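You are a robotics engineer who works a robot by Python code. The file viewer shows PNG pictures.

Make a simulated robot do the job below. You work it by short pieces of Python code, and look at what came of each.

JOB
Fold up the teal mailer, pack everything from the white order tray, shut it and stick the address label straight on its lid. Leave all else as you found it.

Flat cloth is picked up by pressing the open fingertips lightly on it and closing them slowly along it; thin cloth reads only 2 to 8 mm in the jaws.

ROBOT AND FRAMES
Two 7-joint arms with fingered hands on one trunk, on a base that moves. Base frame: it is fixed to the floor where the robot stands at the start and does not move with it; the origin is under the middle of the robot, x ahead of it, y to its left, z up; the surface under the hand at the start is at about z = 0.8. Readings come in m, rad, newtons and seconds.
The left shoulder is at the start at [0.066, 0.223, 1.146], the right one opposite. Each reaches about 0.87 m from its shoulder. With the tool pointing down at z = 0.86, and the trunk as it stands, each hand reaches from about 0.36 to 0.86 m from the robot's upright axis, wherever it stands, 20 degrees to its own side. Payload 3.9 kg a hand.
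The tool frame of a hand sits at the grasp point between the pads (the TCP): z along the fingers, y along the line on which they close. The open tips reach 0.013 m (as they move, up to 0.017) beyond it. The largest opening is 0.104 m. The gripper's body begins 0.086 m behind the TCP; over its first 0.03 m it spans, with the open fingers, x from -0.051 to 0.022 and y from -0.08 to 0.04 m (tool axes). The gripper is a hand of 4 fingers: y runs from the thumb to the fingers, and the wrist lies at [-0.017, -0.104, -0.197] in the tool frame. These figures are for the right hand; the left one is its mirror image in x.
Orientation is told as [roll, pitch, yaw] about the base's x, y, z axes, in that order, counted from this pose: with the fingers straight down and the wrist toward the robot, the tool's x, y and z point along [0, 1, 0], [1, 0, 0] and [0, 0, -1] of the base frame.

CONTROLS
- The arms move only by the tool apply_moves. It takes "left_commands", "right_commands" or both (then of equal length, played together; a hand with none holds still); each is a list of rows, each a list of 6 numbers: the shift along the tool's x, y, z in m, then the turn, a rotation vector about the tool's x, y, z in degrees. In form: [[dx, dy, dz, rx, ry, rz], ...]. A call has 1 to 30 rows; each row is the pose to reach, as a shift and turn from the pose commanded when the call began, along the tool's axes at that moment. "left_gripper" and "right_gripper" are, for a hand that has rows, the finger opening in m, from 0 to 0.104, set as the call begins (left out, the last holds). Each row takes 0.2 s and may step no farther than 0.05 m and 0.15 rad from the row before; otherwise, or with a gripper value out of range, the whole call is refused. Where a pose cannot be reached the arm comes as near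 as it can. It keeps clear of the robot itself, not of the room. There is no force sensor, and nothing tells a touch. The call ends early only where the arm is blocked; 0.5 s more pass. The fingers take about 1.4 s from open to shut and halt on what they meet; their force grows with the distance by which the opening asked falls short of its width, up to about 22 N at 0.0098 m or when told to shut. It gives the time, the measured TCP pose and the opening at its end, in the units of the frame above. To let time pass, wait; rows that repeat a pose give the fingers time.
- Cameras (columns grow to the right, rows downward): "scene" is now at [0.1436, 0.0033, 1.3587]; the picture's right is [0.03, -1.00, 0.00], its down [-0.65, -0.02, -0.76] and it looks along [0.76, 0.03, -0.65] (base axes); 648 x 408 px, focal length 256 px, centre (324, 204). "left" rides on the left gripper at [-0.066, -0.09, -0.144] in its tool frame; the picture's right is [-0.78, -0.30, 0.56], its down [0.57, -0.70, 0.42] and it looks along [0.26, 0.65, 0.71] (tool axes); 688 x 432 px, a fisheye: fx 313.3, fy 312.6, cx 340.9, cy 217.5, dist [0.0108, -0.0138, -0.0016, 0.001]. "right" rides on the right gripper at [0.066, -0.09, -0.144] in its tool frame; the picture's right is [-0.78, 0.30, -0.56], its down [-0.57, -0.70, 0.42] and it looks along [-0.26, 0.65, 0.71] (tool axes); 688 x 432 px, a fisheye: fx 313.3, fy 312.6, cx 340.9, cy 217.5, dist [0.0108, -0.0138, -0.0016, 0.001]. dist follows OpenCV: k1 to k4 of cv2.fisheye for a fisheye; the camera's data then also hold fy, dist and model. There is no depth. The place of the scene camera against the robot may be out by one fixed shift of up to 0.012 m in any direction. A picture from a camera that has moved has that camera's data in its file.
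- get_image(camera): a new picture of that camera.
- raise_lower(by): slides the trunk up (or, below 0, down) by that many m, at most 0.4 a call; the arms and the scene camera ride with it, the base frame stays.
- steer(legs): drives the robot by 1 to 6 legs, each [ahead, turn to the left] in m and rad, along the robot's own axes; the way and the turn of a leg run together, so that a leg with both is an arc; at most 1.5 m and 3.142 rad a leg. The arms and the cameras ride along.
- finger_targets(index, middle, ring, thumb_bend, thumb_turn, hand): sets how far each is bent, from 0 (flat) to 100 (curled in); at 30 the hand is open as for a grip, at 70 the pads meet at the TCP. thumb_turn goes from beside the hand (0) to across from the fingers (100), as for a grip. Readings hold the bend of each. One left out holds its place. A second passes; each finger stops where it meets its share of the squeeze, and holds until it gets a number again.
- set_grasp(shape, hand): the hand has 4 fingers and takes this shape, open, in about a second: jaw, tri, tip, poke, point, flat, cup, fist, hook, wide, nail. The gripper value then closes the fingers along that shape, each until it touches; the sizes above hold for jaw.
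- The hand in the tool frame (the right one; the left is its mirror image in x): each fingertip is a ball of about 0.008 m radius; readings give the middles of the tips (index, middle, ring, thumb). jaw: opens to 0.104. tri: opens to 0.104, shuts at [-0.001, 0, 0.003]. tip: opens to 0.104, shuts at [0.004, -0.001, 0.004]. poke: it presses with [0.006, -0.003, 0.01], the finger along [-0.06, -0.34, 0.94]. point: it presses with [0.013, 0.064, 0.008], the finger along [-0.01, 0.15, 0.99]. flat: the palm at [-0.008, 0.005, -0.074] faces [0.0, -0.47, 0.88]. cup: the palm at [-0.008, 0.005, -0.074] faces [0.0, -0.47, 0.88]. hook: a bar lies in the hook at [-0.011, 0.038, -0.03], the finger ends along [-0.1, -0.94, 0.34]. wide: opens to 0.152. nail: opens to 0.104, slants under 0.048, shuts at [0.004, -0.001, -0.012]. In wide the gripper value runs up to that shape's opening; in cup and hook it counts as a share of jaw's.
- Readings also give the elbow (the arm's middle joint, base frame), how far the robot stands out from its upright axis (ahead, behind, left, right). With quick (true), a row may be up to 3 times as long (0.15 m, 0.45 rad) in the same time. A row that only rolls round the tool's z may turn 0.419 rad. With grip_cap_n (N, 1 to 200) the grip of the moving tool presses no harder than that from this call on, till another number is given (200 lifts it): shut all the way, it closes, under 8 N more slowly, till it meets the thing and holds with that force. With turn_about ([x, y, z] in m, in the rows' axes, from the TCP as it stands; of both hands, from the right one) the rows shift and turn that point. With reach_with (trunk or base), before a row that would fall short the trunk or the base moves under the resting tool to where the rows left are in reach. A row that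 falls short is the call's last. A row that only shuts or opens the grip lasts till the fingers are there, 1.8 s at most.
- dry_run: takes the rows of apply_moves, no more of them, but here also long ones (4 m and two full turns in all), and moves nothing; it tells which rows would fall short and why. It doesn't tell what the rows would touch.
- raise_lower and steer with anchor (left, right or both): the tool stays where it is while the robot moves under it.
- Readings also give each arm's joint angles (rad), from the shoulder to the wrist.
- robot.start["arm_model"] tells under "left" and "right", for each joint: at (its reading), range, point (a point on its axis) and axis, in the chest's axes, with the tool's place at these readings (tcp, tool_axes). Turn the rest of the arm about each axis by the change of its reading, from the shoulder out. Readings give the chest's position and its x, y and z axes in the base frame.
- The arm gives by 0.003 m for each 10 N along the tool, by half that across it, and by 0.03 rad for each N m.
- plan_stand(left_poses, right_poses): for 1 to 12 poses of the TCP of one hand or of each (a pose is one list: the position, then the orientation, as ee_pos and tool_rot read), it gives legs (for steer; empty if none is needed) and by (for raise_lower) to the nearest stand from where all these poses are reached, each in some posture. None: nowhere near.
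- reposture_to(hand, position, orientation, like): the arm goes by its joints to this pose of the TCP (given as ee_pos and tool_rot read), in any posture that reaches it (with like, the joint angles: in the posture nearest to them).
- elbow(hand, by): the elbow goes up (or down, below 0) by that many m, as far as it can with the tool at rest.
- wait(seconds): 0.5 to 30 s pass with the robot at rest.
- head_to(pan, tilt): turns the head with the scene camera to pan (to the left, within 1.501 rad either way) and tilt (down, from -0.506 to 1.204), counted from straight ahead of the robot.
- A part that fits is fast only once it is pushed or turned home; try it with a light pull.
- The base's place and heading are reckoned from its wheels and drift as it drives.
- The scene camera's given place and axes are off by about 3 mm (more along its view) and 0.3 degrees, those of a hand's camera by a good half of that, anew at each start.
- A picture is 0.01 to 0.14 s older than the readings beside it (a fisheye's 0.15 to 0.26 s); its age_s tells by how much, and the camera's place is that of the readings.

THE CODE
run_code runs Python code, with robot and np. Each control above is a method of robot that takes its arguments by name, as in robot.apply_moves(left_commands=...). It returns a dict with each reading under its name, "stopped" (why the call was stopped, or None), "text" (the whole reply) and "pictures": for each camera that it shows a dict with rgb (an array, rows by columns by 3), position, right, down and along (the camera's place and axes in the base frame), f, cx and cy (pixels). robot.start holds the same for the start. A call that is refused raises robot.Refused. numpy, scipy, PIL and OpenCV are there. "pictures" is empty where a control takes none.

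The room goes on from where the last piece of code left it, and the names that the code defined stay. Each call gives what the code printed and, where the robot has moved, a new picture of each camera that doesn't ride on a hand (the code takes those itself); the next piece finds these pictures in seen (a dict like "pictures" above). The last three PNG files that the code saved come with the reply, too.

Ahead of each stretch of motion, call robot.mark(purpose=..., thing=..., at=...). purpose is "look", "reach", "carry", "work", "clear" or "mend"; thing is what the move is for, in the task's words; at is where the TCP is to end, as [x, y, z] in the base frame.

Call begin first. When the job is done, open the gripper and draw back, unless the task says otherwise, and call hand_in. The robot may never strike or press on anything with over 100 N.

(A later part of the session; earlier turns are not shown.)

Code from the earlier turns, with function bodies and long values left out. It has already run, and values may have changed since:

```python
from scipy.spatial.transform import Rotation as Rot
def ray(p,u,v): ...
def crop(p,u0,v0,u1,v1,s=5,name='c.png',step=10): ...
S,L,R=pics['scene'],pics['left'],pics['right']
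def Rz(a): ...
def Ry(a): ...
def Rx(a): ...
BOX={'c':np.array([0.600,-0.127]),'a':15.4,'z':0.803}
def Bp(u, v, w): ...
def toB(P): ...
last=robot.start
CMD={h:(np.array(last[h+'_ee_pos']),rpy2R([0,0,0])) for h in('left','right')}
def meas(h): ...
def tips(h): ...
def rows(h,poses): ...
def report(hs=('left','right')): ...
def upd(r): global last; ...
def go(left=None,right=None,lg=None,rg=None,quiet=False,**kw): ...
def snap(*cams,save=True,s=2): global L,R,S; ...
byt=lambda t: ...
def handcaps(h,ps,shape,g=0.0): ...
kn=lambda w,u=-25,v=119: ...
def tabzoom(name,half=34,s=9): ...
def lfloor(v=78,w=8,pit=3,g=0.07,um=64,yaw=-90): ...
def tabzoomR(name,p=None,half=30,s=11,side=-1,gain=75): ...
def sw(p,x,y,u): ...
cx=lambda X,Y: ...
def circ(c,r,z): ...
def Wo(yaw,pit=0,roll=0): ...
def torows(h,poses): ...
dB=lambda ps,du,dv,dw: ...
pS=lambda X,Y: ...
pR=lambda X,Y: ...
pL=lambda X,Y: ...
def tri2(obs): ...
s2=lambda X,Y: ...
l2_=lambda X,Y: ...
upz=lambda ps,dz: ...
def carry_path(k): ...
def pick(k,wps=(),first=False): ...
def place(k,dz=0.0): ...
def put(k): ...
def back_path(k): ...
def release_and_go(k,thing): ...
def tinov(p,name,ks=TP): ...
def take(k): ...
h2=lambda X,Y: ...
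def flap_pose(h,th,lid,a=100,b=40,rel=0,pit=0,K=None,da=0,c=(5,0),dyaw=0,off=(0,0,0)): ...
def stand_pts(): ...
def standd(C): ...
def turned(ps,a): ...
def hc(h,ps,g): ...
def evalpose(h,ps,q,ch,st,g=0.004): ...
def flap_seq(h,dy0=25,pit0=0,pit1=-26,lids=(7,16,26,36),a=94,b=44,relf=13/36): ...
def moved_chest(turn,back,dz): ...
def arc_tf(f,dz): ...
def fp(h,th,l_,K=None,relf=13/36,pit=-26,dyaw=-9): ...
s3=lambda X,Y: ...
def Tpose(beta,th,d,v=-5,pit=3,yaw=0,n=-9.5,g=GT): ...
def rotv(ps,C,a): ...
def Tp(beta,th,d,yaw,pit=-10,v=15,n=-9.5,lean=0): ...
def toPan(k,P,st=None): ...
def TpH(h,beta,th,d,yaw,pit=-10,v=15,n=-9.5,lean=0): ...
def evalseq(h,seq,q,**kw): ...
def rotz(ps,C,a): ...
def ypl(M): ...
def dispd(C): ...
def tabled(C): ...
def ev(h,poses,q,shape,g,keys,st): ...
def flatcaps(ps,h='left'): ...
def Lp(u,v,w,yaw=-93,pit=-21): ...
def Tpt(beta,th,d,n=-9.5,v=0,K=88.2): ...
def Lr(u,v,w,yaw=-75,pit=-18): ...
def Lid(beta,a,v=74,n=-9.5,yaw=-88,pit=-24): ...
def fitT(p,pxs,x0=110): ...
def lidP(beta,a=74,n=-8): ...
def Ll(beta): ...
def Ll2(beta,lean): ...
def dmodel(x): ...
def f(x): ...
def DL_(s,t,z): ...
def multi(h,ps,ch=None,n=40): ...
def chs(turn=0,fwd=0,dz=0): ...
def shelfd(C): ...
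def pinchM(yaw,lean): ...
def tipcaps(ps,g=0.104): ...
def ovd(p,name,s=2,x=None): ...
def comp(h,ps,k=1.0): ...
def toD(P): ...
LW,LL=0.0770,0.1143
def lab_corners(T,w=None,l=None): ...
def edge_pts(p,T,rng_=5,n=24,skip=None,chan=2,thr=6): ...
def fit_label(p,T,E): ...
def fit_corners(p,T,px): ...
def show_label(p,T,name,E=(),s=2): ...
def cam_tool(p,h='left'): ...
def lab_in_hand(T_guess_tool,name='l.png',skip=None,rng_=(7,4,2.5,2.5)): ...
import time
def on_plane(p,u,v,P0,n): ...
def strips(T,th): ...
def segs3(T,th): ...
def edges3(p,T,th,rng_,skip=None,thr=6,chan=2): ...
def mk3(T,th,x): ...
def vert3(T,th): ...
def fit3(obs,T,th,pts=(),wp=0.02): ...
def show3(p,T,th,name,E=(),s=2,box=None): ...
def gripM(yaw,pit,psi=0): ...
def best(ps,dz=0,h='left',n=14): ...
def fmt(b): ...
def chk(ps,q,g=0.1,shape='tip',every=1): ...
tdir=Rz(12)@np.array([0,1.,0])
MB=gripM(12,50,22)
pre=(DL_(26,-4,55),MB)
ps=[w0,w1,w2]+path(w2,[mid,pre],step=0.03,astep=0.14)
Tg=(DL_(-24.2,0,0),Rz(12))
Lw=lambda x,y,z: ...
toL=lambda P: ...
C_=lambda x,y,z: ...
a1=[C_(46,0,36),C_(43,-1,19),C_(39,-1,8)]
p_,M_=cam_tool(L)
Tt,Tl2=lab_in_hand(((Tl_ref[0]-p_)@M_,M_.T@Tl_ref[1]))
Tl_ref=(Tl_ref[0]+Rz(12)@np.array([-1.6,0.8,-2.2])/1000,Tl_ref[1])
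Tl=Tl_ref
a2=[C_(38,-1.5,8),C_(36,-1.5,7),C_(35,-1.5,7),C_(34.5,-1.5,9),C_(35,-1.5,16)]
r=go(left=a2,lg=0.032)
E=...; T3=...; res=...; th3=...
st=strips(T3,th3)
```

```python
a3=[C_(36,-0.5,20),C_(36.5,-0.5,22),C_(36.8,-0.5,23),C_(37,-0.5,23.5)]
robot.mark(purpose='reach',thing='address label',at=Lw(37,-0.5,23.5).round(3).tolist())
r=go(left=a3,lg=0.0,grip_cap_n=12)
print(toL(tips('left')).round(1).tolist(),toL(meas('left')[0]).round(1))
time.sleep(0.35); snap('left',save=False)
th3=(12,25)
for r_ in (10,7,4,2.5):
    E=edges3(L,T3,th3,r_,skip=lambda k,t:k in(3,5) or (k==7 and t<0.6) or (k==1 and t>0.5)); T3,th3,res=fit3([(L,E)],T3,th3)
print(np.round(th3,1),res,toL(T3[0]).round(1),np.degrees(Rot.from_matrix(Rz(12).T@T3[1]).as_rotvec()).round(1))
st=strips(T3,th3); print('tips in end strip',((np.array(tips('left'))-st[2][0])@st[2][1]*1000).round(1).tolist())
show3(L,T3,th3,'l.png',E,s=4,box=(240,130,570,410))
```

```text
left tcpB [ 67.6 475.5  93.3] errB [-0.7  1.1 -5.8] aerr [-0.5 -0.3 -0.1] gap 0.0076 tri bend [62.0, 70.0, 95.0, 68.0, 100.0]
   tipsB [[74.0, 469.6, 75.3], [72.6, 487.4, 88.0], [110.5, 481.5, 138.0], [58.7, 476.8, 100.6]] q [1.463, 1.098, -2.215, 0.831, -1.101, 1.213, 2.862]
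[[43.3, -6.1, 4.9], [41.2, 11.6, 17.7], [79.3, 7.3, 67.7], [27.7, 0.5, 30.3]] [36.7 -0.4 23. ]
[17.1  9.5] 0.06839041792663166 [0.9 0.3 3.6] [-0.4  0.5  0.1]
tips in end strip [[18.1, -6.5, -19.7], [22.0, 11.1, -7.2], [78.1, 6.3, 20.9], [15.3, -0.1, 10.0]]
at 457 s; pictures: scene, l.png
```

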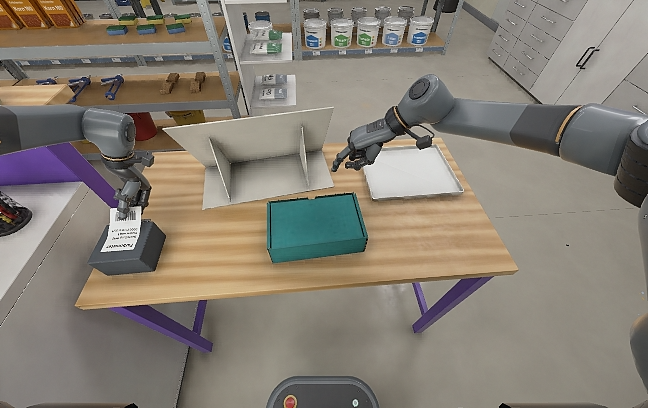

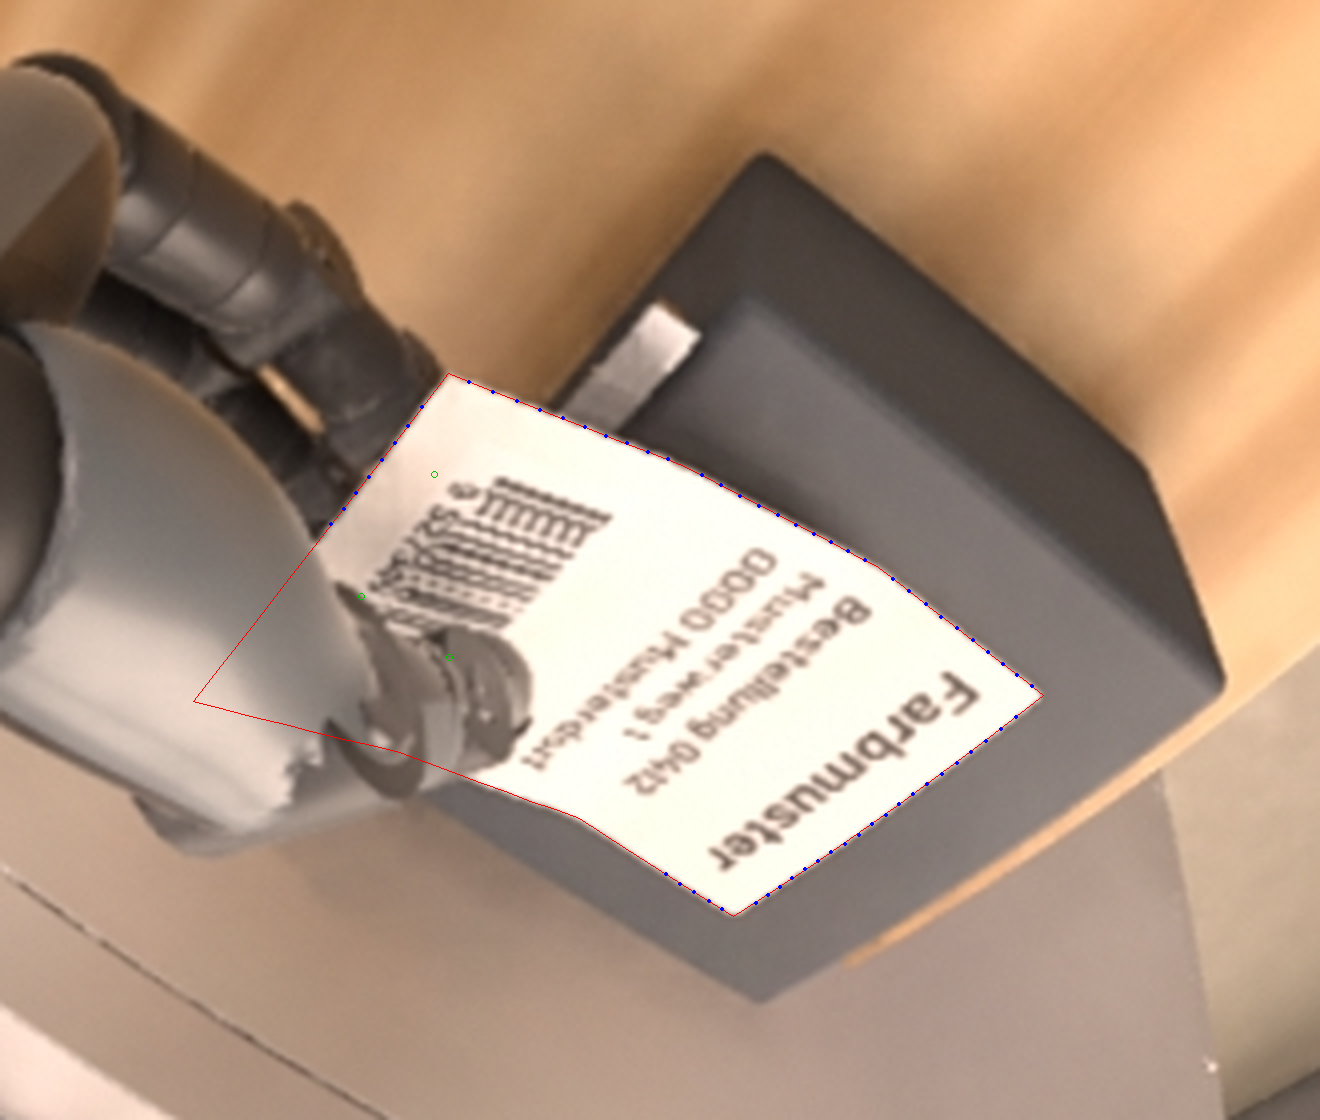

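```python
rr=robot.get_image(camera='left'); print(rr['text'][:900]); L=rr['pictures']['left']
if 'left_fingertips' in rr: upd(rr)
for r_ in (7,4,2.5):
    E=edges3(L,T3,th3,r_,skip=lambda k,t:k in(5,) or (k==7 and t<0.6) or (k==3 and t>0.4)); T3,th3,res=fit3([(L,E)],T3,th3)
print(np.round(th3,1),res,toL(T3[0]).round(1),np.degrees(Rot.from_matrix(Rz(12).T@T3[1]).as_rotvec()).round(1))
st=strips(T3,th3); print('tips in end strip',((np.array(tips('left'))-st[2][0])@st[2][1]*1000).round(1).tolist())
show3(L,T3,th3,'l.png',E,s=4,box=(240,130,570,410))
```

```text
taken
[16.8  9.6] 0.07656372859919715 [0.9 0.2 3.9] [-0.4  0.2  0.1]
tips in end strip [[17.9, -6.3, -20.0], [21.7, 11.3, -7.5], [78.0, 6.6, 20.5], [15.1, 0.1, 9.7]]
at 457 s; pictures: l.png
```

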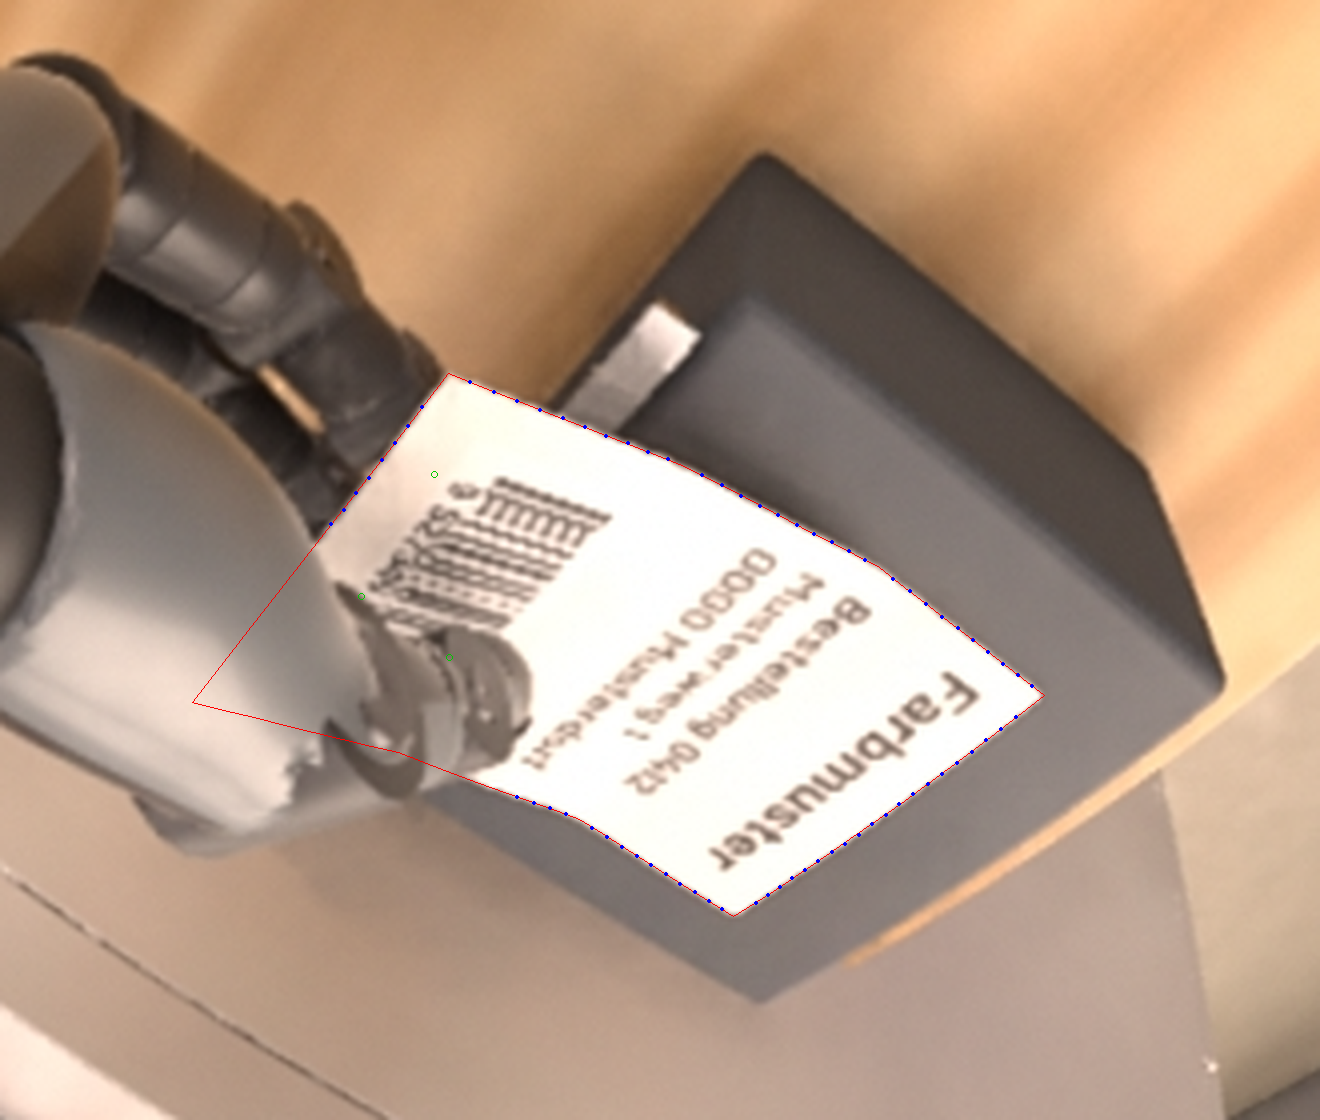

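```python
r=upd(robot.wait(seconds=1.0)); report(['left']); print(last['left_fingertips'])
def look3(skip=lambda k,t:k in(5,) or (k==7 and t<0.6) or (k==3 and t>0.4),rngs=(7,4,2.5),box=(240,130,570,410)):
    global T3,th3
    time.sleep(0.35); snap('left',save=False)
    for r_ in rngs:
        E=edges3(L,T3,th3,r_,skip=skip); T3,th3,res=fit3([(L,E)],T3,th3)
    print(np.round(th3,1),round(res,2),len(E),toL(T3[0]).round(1),np.degrees(Rot.from_matrix(Rz(12).T@T3[1]).as_rotvec()).round(1))
    st=strips(T3,th3); print('tips in end strip',((np.array(tips('left'))-st[2][0])@st[2][1]*1000).round(1).tolist())
    p_,M_=meas('left'); print('end strip in tool',((st[2][0]-p_)@M_*1000).round(1),(M_.T@st[2][1]).round(2).T.tolist())
    show3(L,T3,th3,'l.png',E,s=4 if box else 2,box=box)
look3()
```

```text
left tcpB [ 65.9 474.9  94. ] errB [-2.4  0.5 -5.1] aerr [-0.5 -0.3 -0.1] gap 0.0036 tri bend [67.0, 72.0, 99.0, 72.0, 100.0]
   tipsB [[69.1, 468.1, 80.2], [68.5, 486.6, 93.6], [112.7, 478.0, 142.7], [61.7, 474.6, 96.3]] q [1.463, 1.098, -2.215, 0.833, -1.101, 1.213, 2.862]
[[-0.0085, 0.0128, 0.0033], [0.0115, 0.0017, 0.0032], [0.0297, -0.0073, -0.0602], [-0.0011, -0.0045, 0.0015]]
[-0.7  2.1] 0.16 37 [-1.  -4.3 19.3] [  3.6 -17.4   0.6]
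tips in end strip [[15.3, -4.8, -20.4], [18.4, 14.5, -8.5], [76.2, 9.7, 24.0], [13.2, 2.5, -3.1]]
end strip in tool [ -7.8 -12.   10.9] [[0.35, 0.36, -0.86], [0.93, -0.06, 0.35], [0.08, -0.93, -0.36]]
at 458 s; pictures: scene, l.png
```

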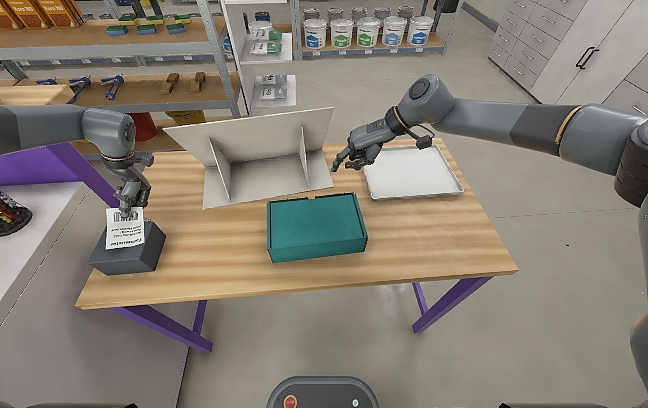

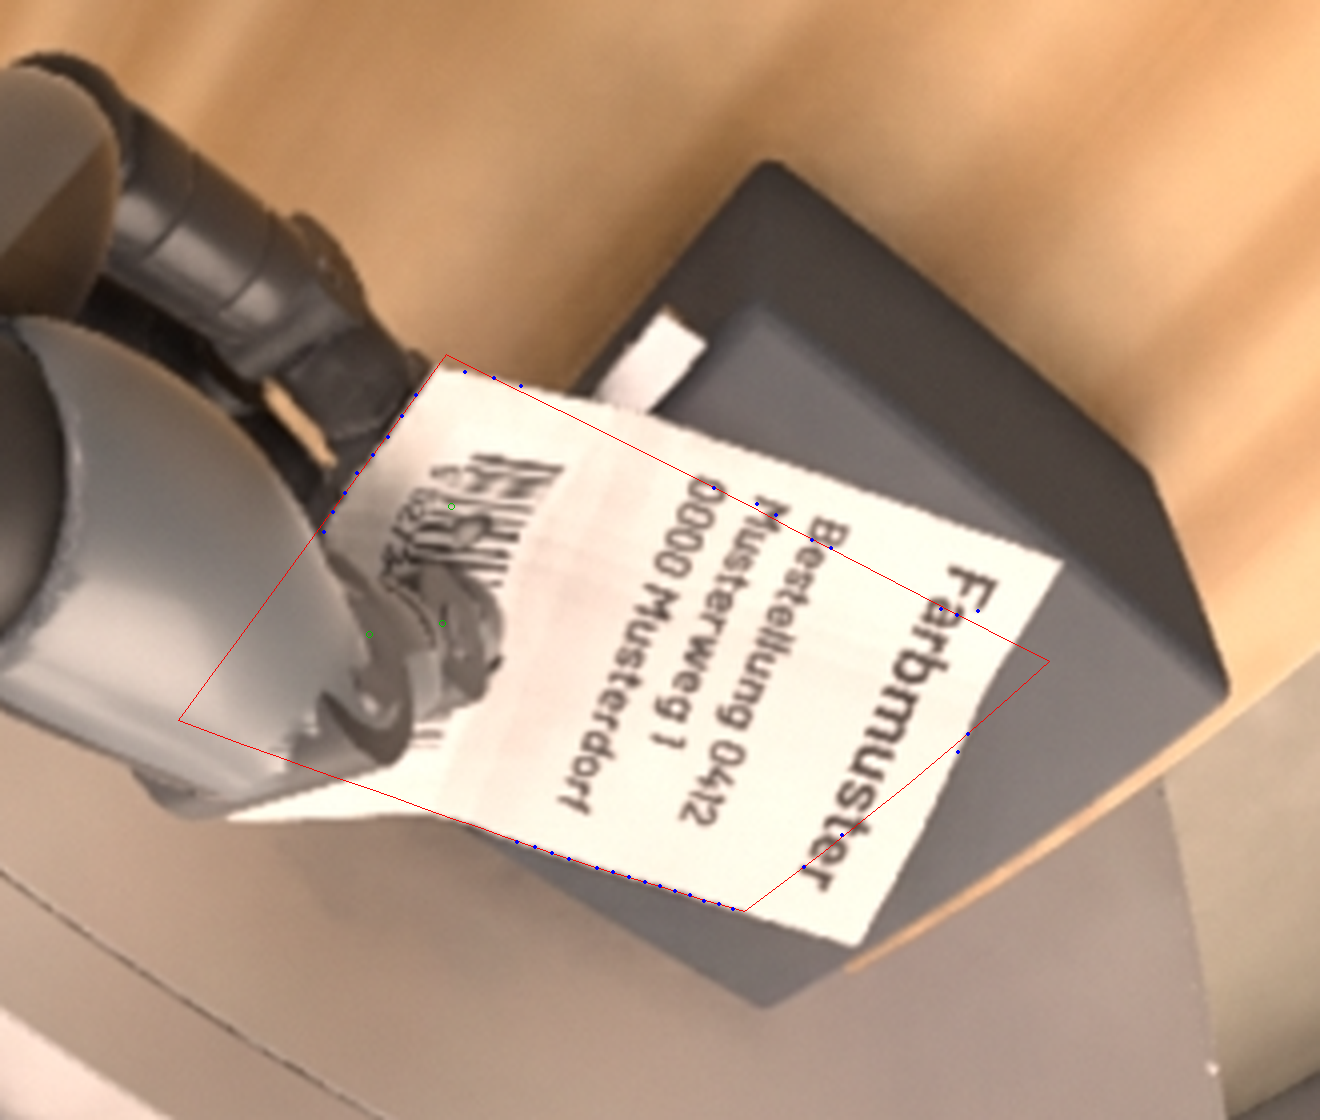

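```python
pts=[(L,'R0',(505.3,270.3)),(L,'L0',(454,365.8)),(L,'R3',(349.5,221.5)),(L,'L2',(348.3,333.3)),(L,'R2',(389.5,230))]
T3,th3,res=fit3([],(Lw(0,0,10),Rz(12)@Rx(20)@Ry(-10)),(0,20),pts,wp=0.002); print(th3,res)
look3(skip=lambda k,t:(k==5 and t>0.7) or (k==7 and t<0.6),rngs=(4,3,2.5))
print({k:toL(v).round(1).tolist() for k,v in vert3(T3,th3).items()})
snap('scene',save=False); show3(S,T3,th3,'a.png',s=8,box=(80,170,190,290))
```

```text
(np.float64(0.008370960100330135), np.float64(54.515982093989166)) 0.6856891756460968
[ 3.7 47.3] 0.12 70 [-4.4  1.1  1. ] [22.5  3.7 18.9]
tips in end strip [[22.9, -17.3, -5.5], [30.1, 4.4, -5.8], [96.6, 3.9, -3.1], [28.6, -3.3, 5.9]]
end strip in tool [-4.  2. 30.] [[0.3, -0.1, -0.95], [0.81, -0.49, 0.31], [-0.5, -0.87, -0.06]]
{'L0': [-70.0, 16.0, 15.8], 'R0': [-46.7, -51.1, -14.0], 'L1': [-34.0, 28.4, 15.8], 'R1': [-10.7, -38.7, -13.9], 'L2': [2.2, 40.0, 18.1], 'R2': [25.5, -27.1, -11.6], 'L3': [28.6, 37.0, 45.5], 'R3': [51.9, -30.1, 15.7]}
at 458 s; pictures: l.png, a.png
```

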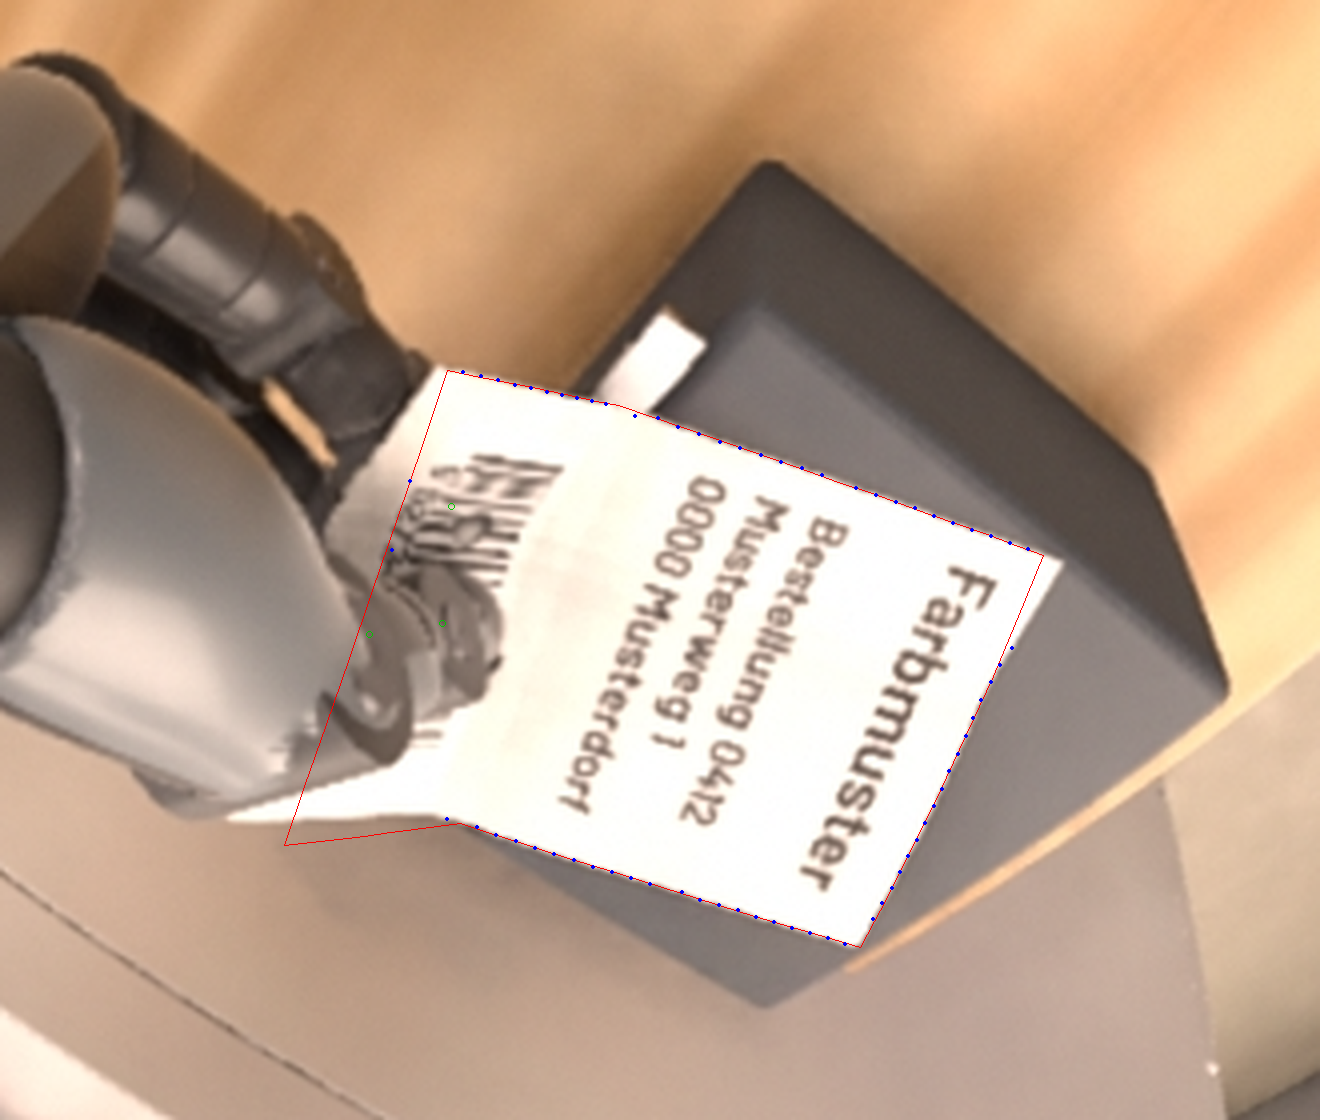

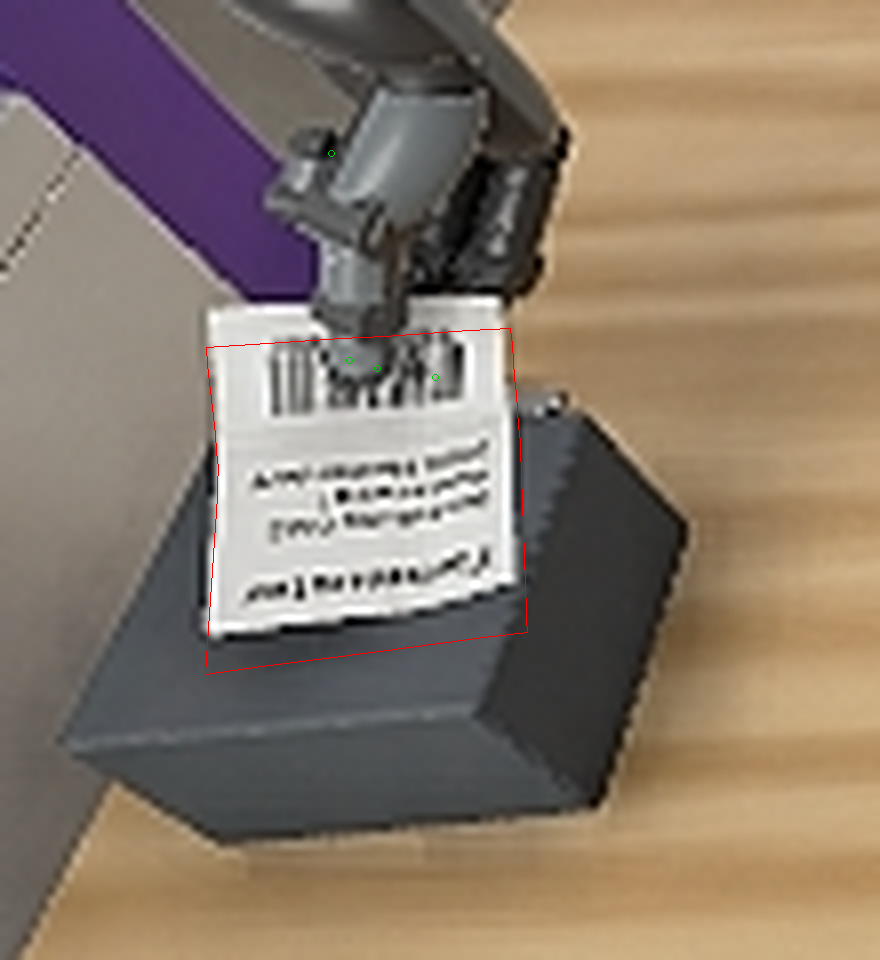

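```python
c0=CMD['left']
ps=[(c0[0]+np.array([0,0,z])-tdir*t,c0[1]) for z,t in((0.008,0),(0.02,0.001),(0.035,0.004),(0.052,0.01),(0.068,0.02))]
robot.mark(purpose='work',thing='address label',at=ps[-1][0].round(3).tolist())
r=go(left=ps)
time.sleep(0.35); snap('left','scene',save=False)
crop(L,240,130,570,410,4,'l.png'); crop(S,70,140,200,290,7,'a.png'); print(last['left_fingertips'])
```

```text
left tcpB [ 66.2 457.2 164.7] errB [-1.4  2.8 -2.4] aerr [-0.5 -0.4 -0.3] gap 0.0014 tri bend [67.0, 71.0, 100.0, 71.0, 100.0]
   tipsB [[69.4, 450.4, 150.9], [68.3, 468.9, 164.7], [118.0, 458.8, 213.7], [60.5, 457.4, 167.8]] q [1.611, 1.196, -2.169, 0.969, -1.199, 1.339, 2.922]
[[-0.0085, 0.0128, 0.0033], [0.0114, 0.001, 0.0033], [0.0303, -0.0041, -0.0644], [-0.0009, -0.0061, 0.0022]]
at 460 s; pictures: scene, l.png, a.png
```

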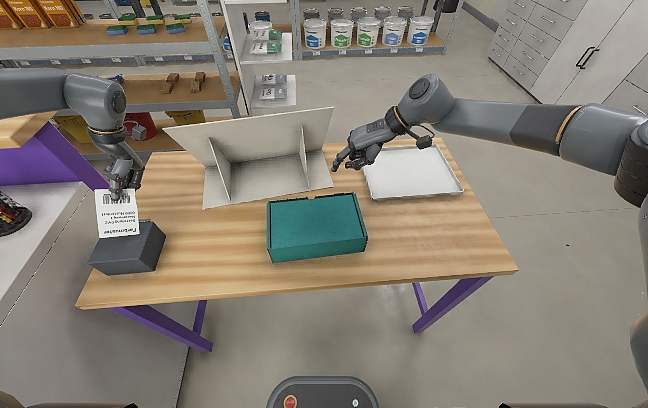

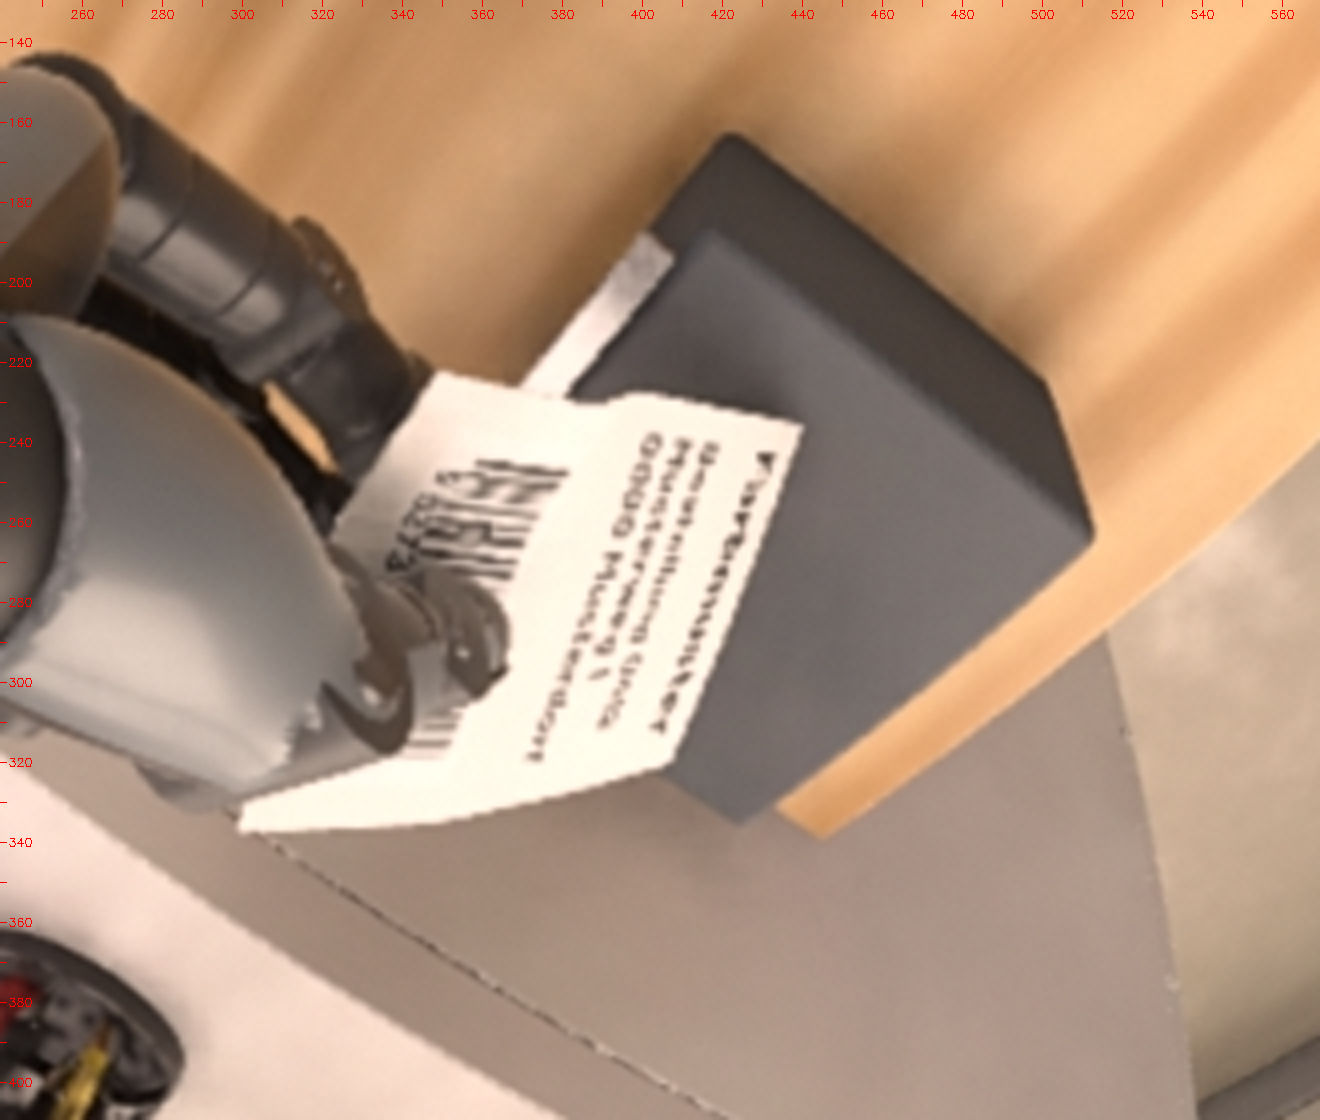

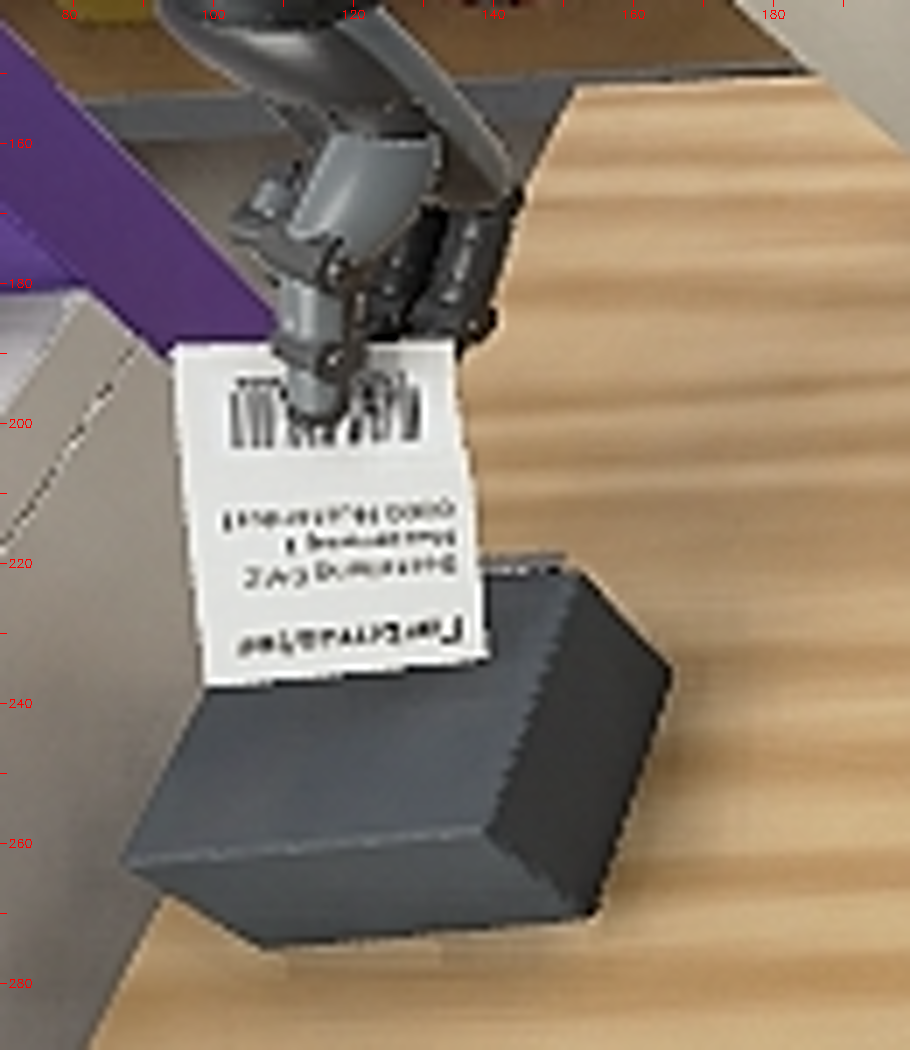

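```python
pl={'R0':(439.7,235.7),'L0':(407.3,319.7),'R3':(348.7,221.7),'L3':(299,336.8)}
psn={'R0':(139.2,233.2),'L0':(98.8,237.1),'R3':(133.9,188.0),'L3':(94.0,188.3)}
P4={}
for k in pl:
    o1,d1=ray(L,*pl[k]); o2,d2=ray(S,*psn[k]); d1=d1/np.linalg.norm(d1); d2=d2/np.linalg.norm(d2)
    t=np.linalg.lstsq(np.c_[d1,-d2],o2-o1,rcond=None)[0]; P4[k]=o1+d1*t[0]; print(k,toL(P4[k]).round(1),'miss',((o2+d2*t[1]-P4[k])@Rz(12)*1000).round(1))
for a,b in(('R0','L0'),('R3','L3'),('R0','R3'),('L0','L3')): print(a,b,round(np.linalg.norm(P4[a]-P4[b])*1000,1))
pts=[(L,k,v) for k,v in pl.items()]
T3,th3,res=fit3([],(Lw(0,0,70),Rz(12)@Rx(10)@Ry(-40)),(0,0),pts,wp=0.002); print(th3,res)
print({k:toL(v).round(1).tolist() for k,v in vert3(T3,th3).items()})
look3(skip=lambda k,t:(k==7 and t<0.6),rngs=(4,3,2.5))
print({k:toL(v).round(1).tolist() for k,v in vert3(T3,th3).items()})
show3(S,T3,th3,'a.png',s=8,box=(80,170,190,290))
```

```text
R0 [-14.3 -41.2   8. ] miss [-0.8  2.4  1.3]
L0 [-38.   24.4  37.2] miss [-0.3  2.9  2.5]
R3 [ 54.5 -55.4  97.7] miss [-0.8  2.7  1.6]
L3 [ 37.7  13.2 121. ] miss [0.3 1.8 2.3]
R0 L0 75.6
R3 L3 74.4
R0 R3 114.0
L0 L3 113.4
(np.float64(3.453285172009354), np.float64(10.147478127184087)) 0.9476659076224223
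{'L0': [-38.3, 30.1, 30.7], 'R0': [-18.2, -39.4, 4.2], 'L1': [-11.0, 27.8, 57.2], 'R1': [9.0, -41.7, 30.8], 'L2': [14.6, 24.6, 85.2], 'R2': [34.7, -44.9, 58.7], 'L3': [35.3, 18.5, 116.6], 'R3': [55.3, -50.9, 90.2]}
[ 37.  -31.7] 0.17 63 [17.5 -1.8 49.9] [ 26.4 -33.8  12.2]
tips in end strip [[22.6, -16.9, -1.9], [30.5, 4.8, -0.4], [100.1, -1.0, 8.7], [26.6, -2.1, 11.5]]
end strip in tool [-4.7  2.9 29.5] [[0.4, 0.0, -0.92], [0.81, -0.48, 0.35], [-0.44, -0.88, -0.19]]
{'L0': [-41.3, 28.4, 30.5], 'R0': [-16.5, -39.2, 3.1], 'L1': [-10.3, 30.8, 52.6], 'R1': [14.4, -36.8, 25.2], 'L2': [3.3, 21.8, 87.0], 'R2': [28.0, -45.7, 59.6], 'L3': [32.4, 22.6, 111.6], 'R3': [57.2, -45.0, 84.2]}
at 460 s; pictures: l.png, a.png
```

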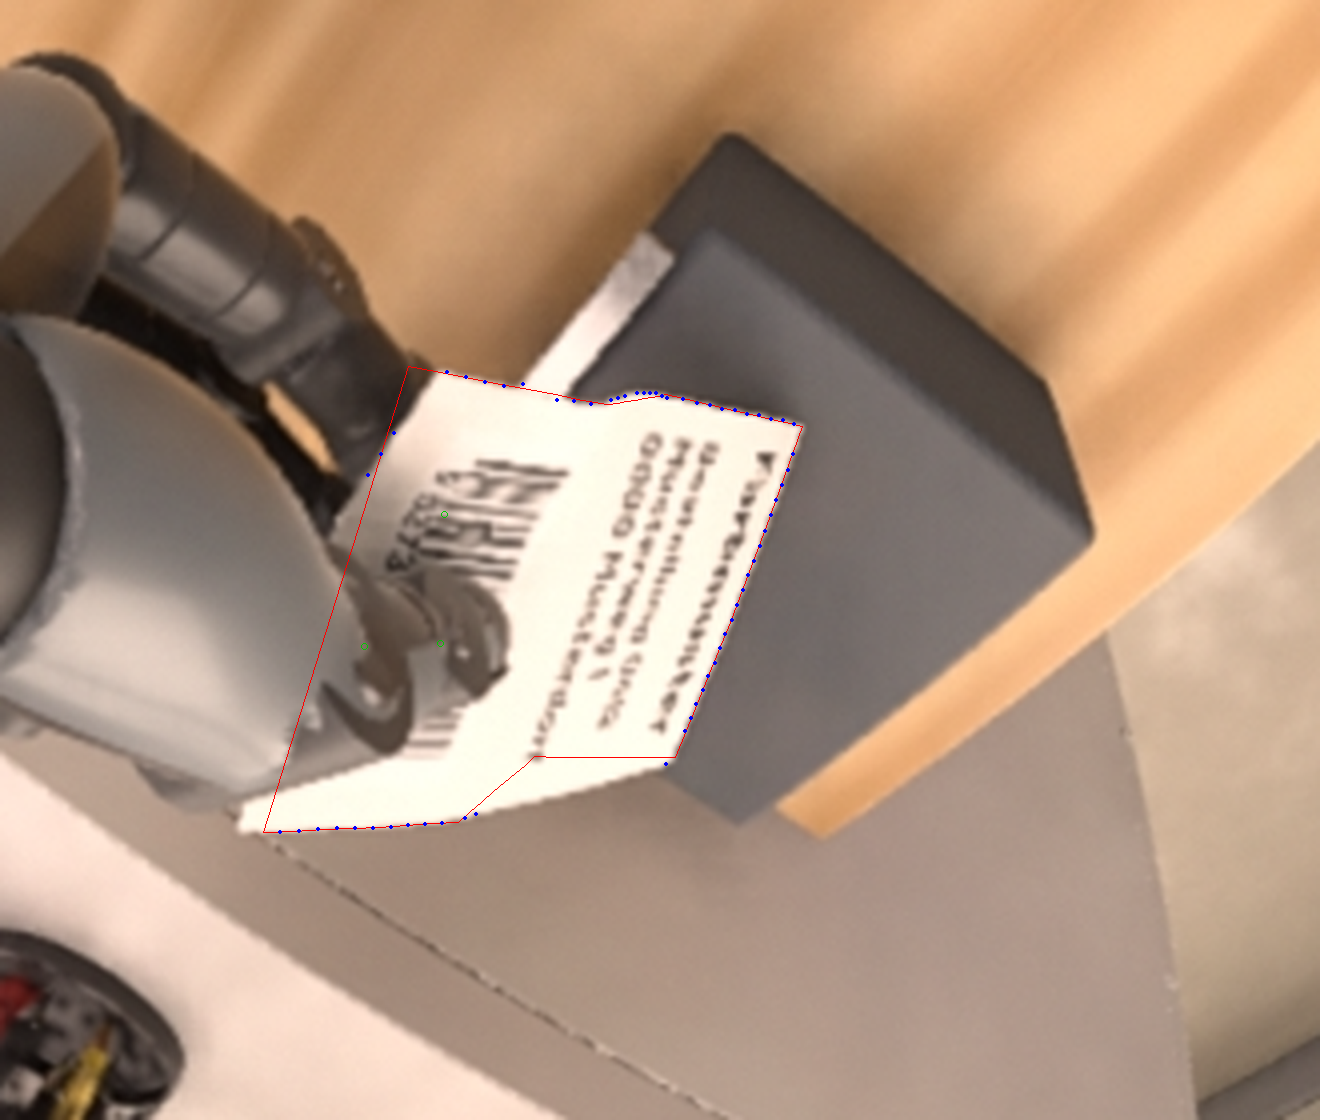

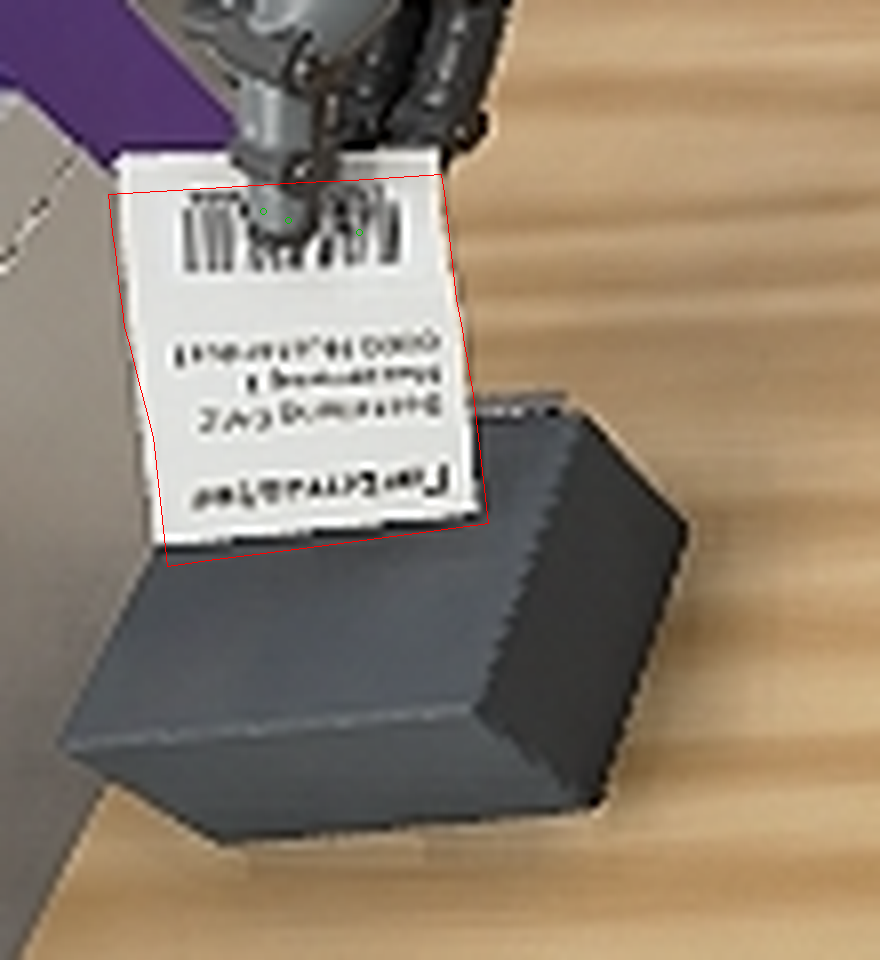

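```python
def rigid4(P4):
    A=np.array([[-LL/2,-LW/2,0],[-LL/2,LW/2,0],[LL/2,-LW/2,0],[LL/2,LW/2,0]]); B=np.array([P4[k] for k in('R0','L0','R3','L3')])
    Rm,_=Rot.align_vectors(B-B.mean(0),A); Rm=Rm.as_matrix(); print('resid',((B-B.mean(0))@Rm*1000-A*1000).round(1).tolist()); return B.mean(0),Rm
Tw=rigid4(P4); p_,M_=meas('left'); Tin=((Tw[0]-p_)@M_,M_.T@Tw[1])
print((Tin[0]*1000).round(1),Tin[1].T.round(2)); print('tips in label',((np.array(tips('left'))-Tw[0])@Tw[1]*1000).round(1).tolist())
def hand_for(tailP,yaw,inc,Tin):
    Ml=Rz(yaw)@Ry(-inc); M=Ml@Tin[1].T; c=tailP+Ml@np.array([LL/2,0,0]); return (c-M@Tin[0],M)
qn=np.array(last['left_joint angles'])
for yaw,v in((BOX['a']-90,57),(BOX['a']+90,-57)):
    for inc in(25,35,45):
        ps_=hand_for(Bp(-5,v,80),yaw,inc,Tin); wr=toB(ps_[0]+ps_[1]@np.array([0.017,-0.104,-0.197]))
        print(round(yaw),inc,toB(ps_[0]).round(0),'wrist',wr.round(0),fmt(best(ps_)))
```

```text
resid [[0.3, 0.9, -2.4], [0.4, -0.7, 2.4], [-0.1, 1.3, 2.4], [-0.6, -1.5, -2.4]]
[-10.7   4.9  36.9] [[ 0.27 -0.17 -0.95]
 [ 0.84 -0.44  0.32]
 [-0.48 -0.88  0.03]]
tips in label [[31.1, -12.3, -8.9], [38.4, 9.6, -8.0], [108.5, 6.1, -14.4], [37.4, 2.1, 4.1]]
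-76 25 [ -6. -31. 119.] wrist [  -8. -187.  278.] sc 1.6 cam 20 q [1.62, -0.08, -1.98, 0.55, -1.29, 1.68, 2.01] el [0.46, -0.13, 1.22] shelf (508, 'upper') stand (154, 'hub')
-76 35 [ -6. -23. 134.] wrist [  -8. -149.  317.] sc 2.0 cam 33 q [1.69, 0.16, -1.9, 0.89, -1.27, 1.53, 2.11] el [0.48, -0.07, 1.26] shelf (463, 'upper') stand (148, 'hub')
-76 45 [ -6. -12. 147.] wrist [  -8. -105.  350.] sc 2.0 cam 41 q [1.72, 0.37, -1.85, 1.14, -1.25, 1.38, 2.14] el [0.48, -0.02, 1.29] shelf (424, 'upper') stand (153, 'hub')
104 25 [ -4.  31. 119.] wrist [ -2. 187. 278.] sc 2.0 cam 76 q [0.46, 0.89, -0.68, 2.01, 1.29, -1.17, 1.99] el [0.29, 0.19, 1.08] shelf (303, 'elb') stand (120, 'cam')
104 35 [ -4.  23. 134.] wrist [ -2. 149. 317.] sc 2.0 cam 68 q [0.86, 1.02, -1.02, 1.66, -1.58, 1.1, -1.33] el [0.35, 0.2, 1.16] shelf (244, 'elb') stand (115, 'hub')
104 45 [ -4.  12. 147.] wrist [ -2. 105. 350.] sc 2.0 cam 61 q [1.34, 1.04, -1.51, 1.66, -1.42, 1.03, -1.18] el [0.4, 0.18, 1.25] shelf (272, 'elb') stand (129, 'hub')
at 460 s; pictures: none, as the robot has not moved
```

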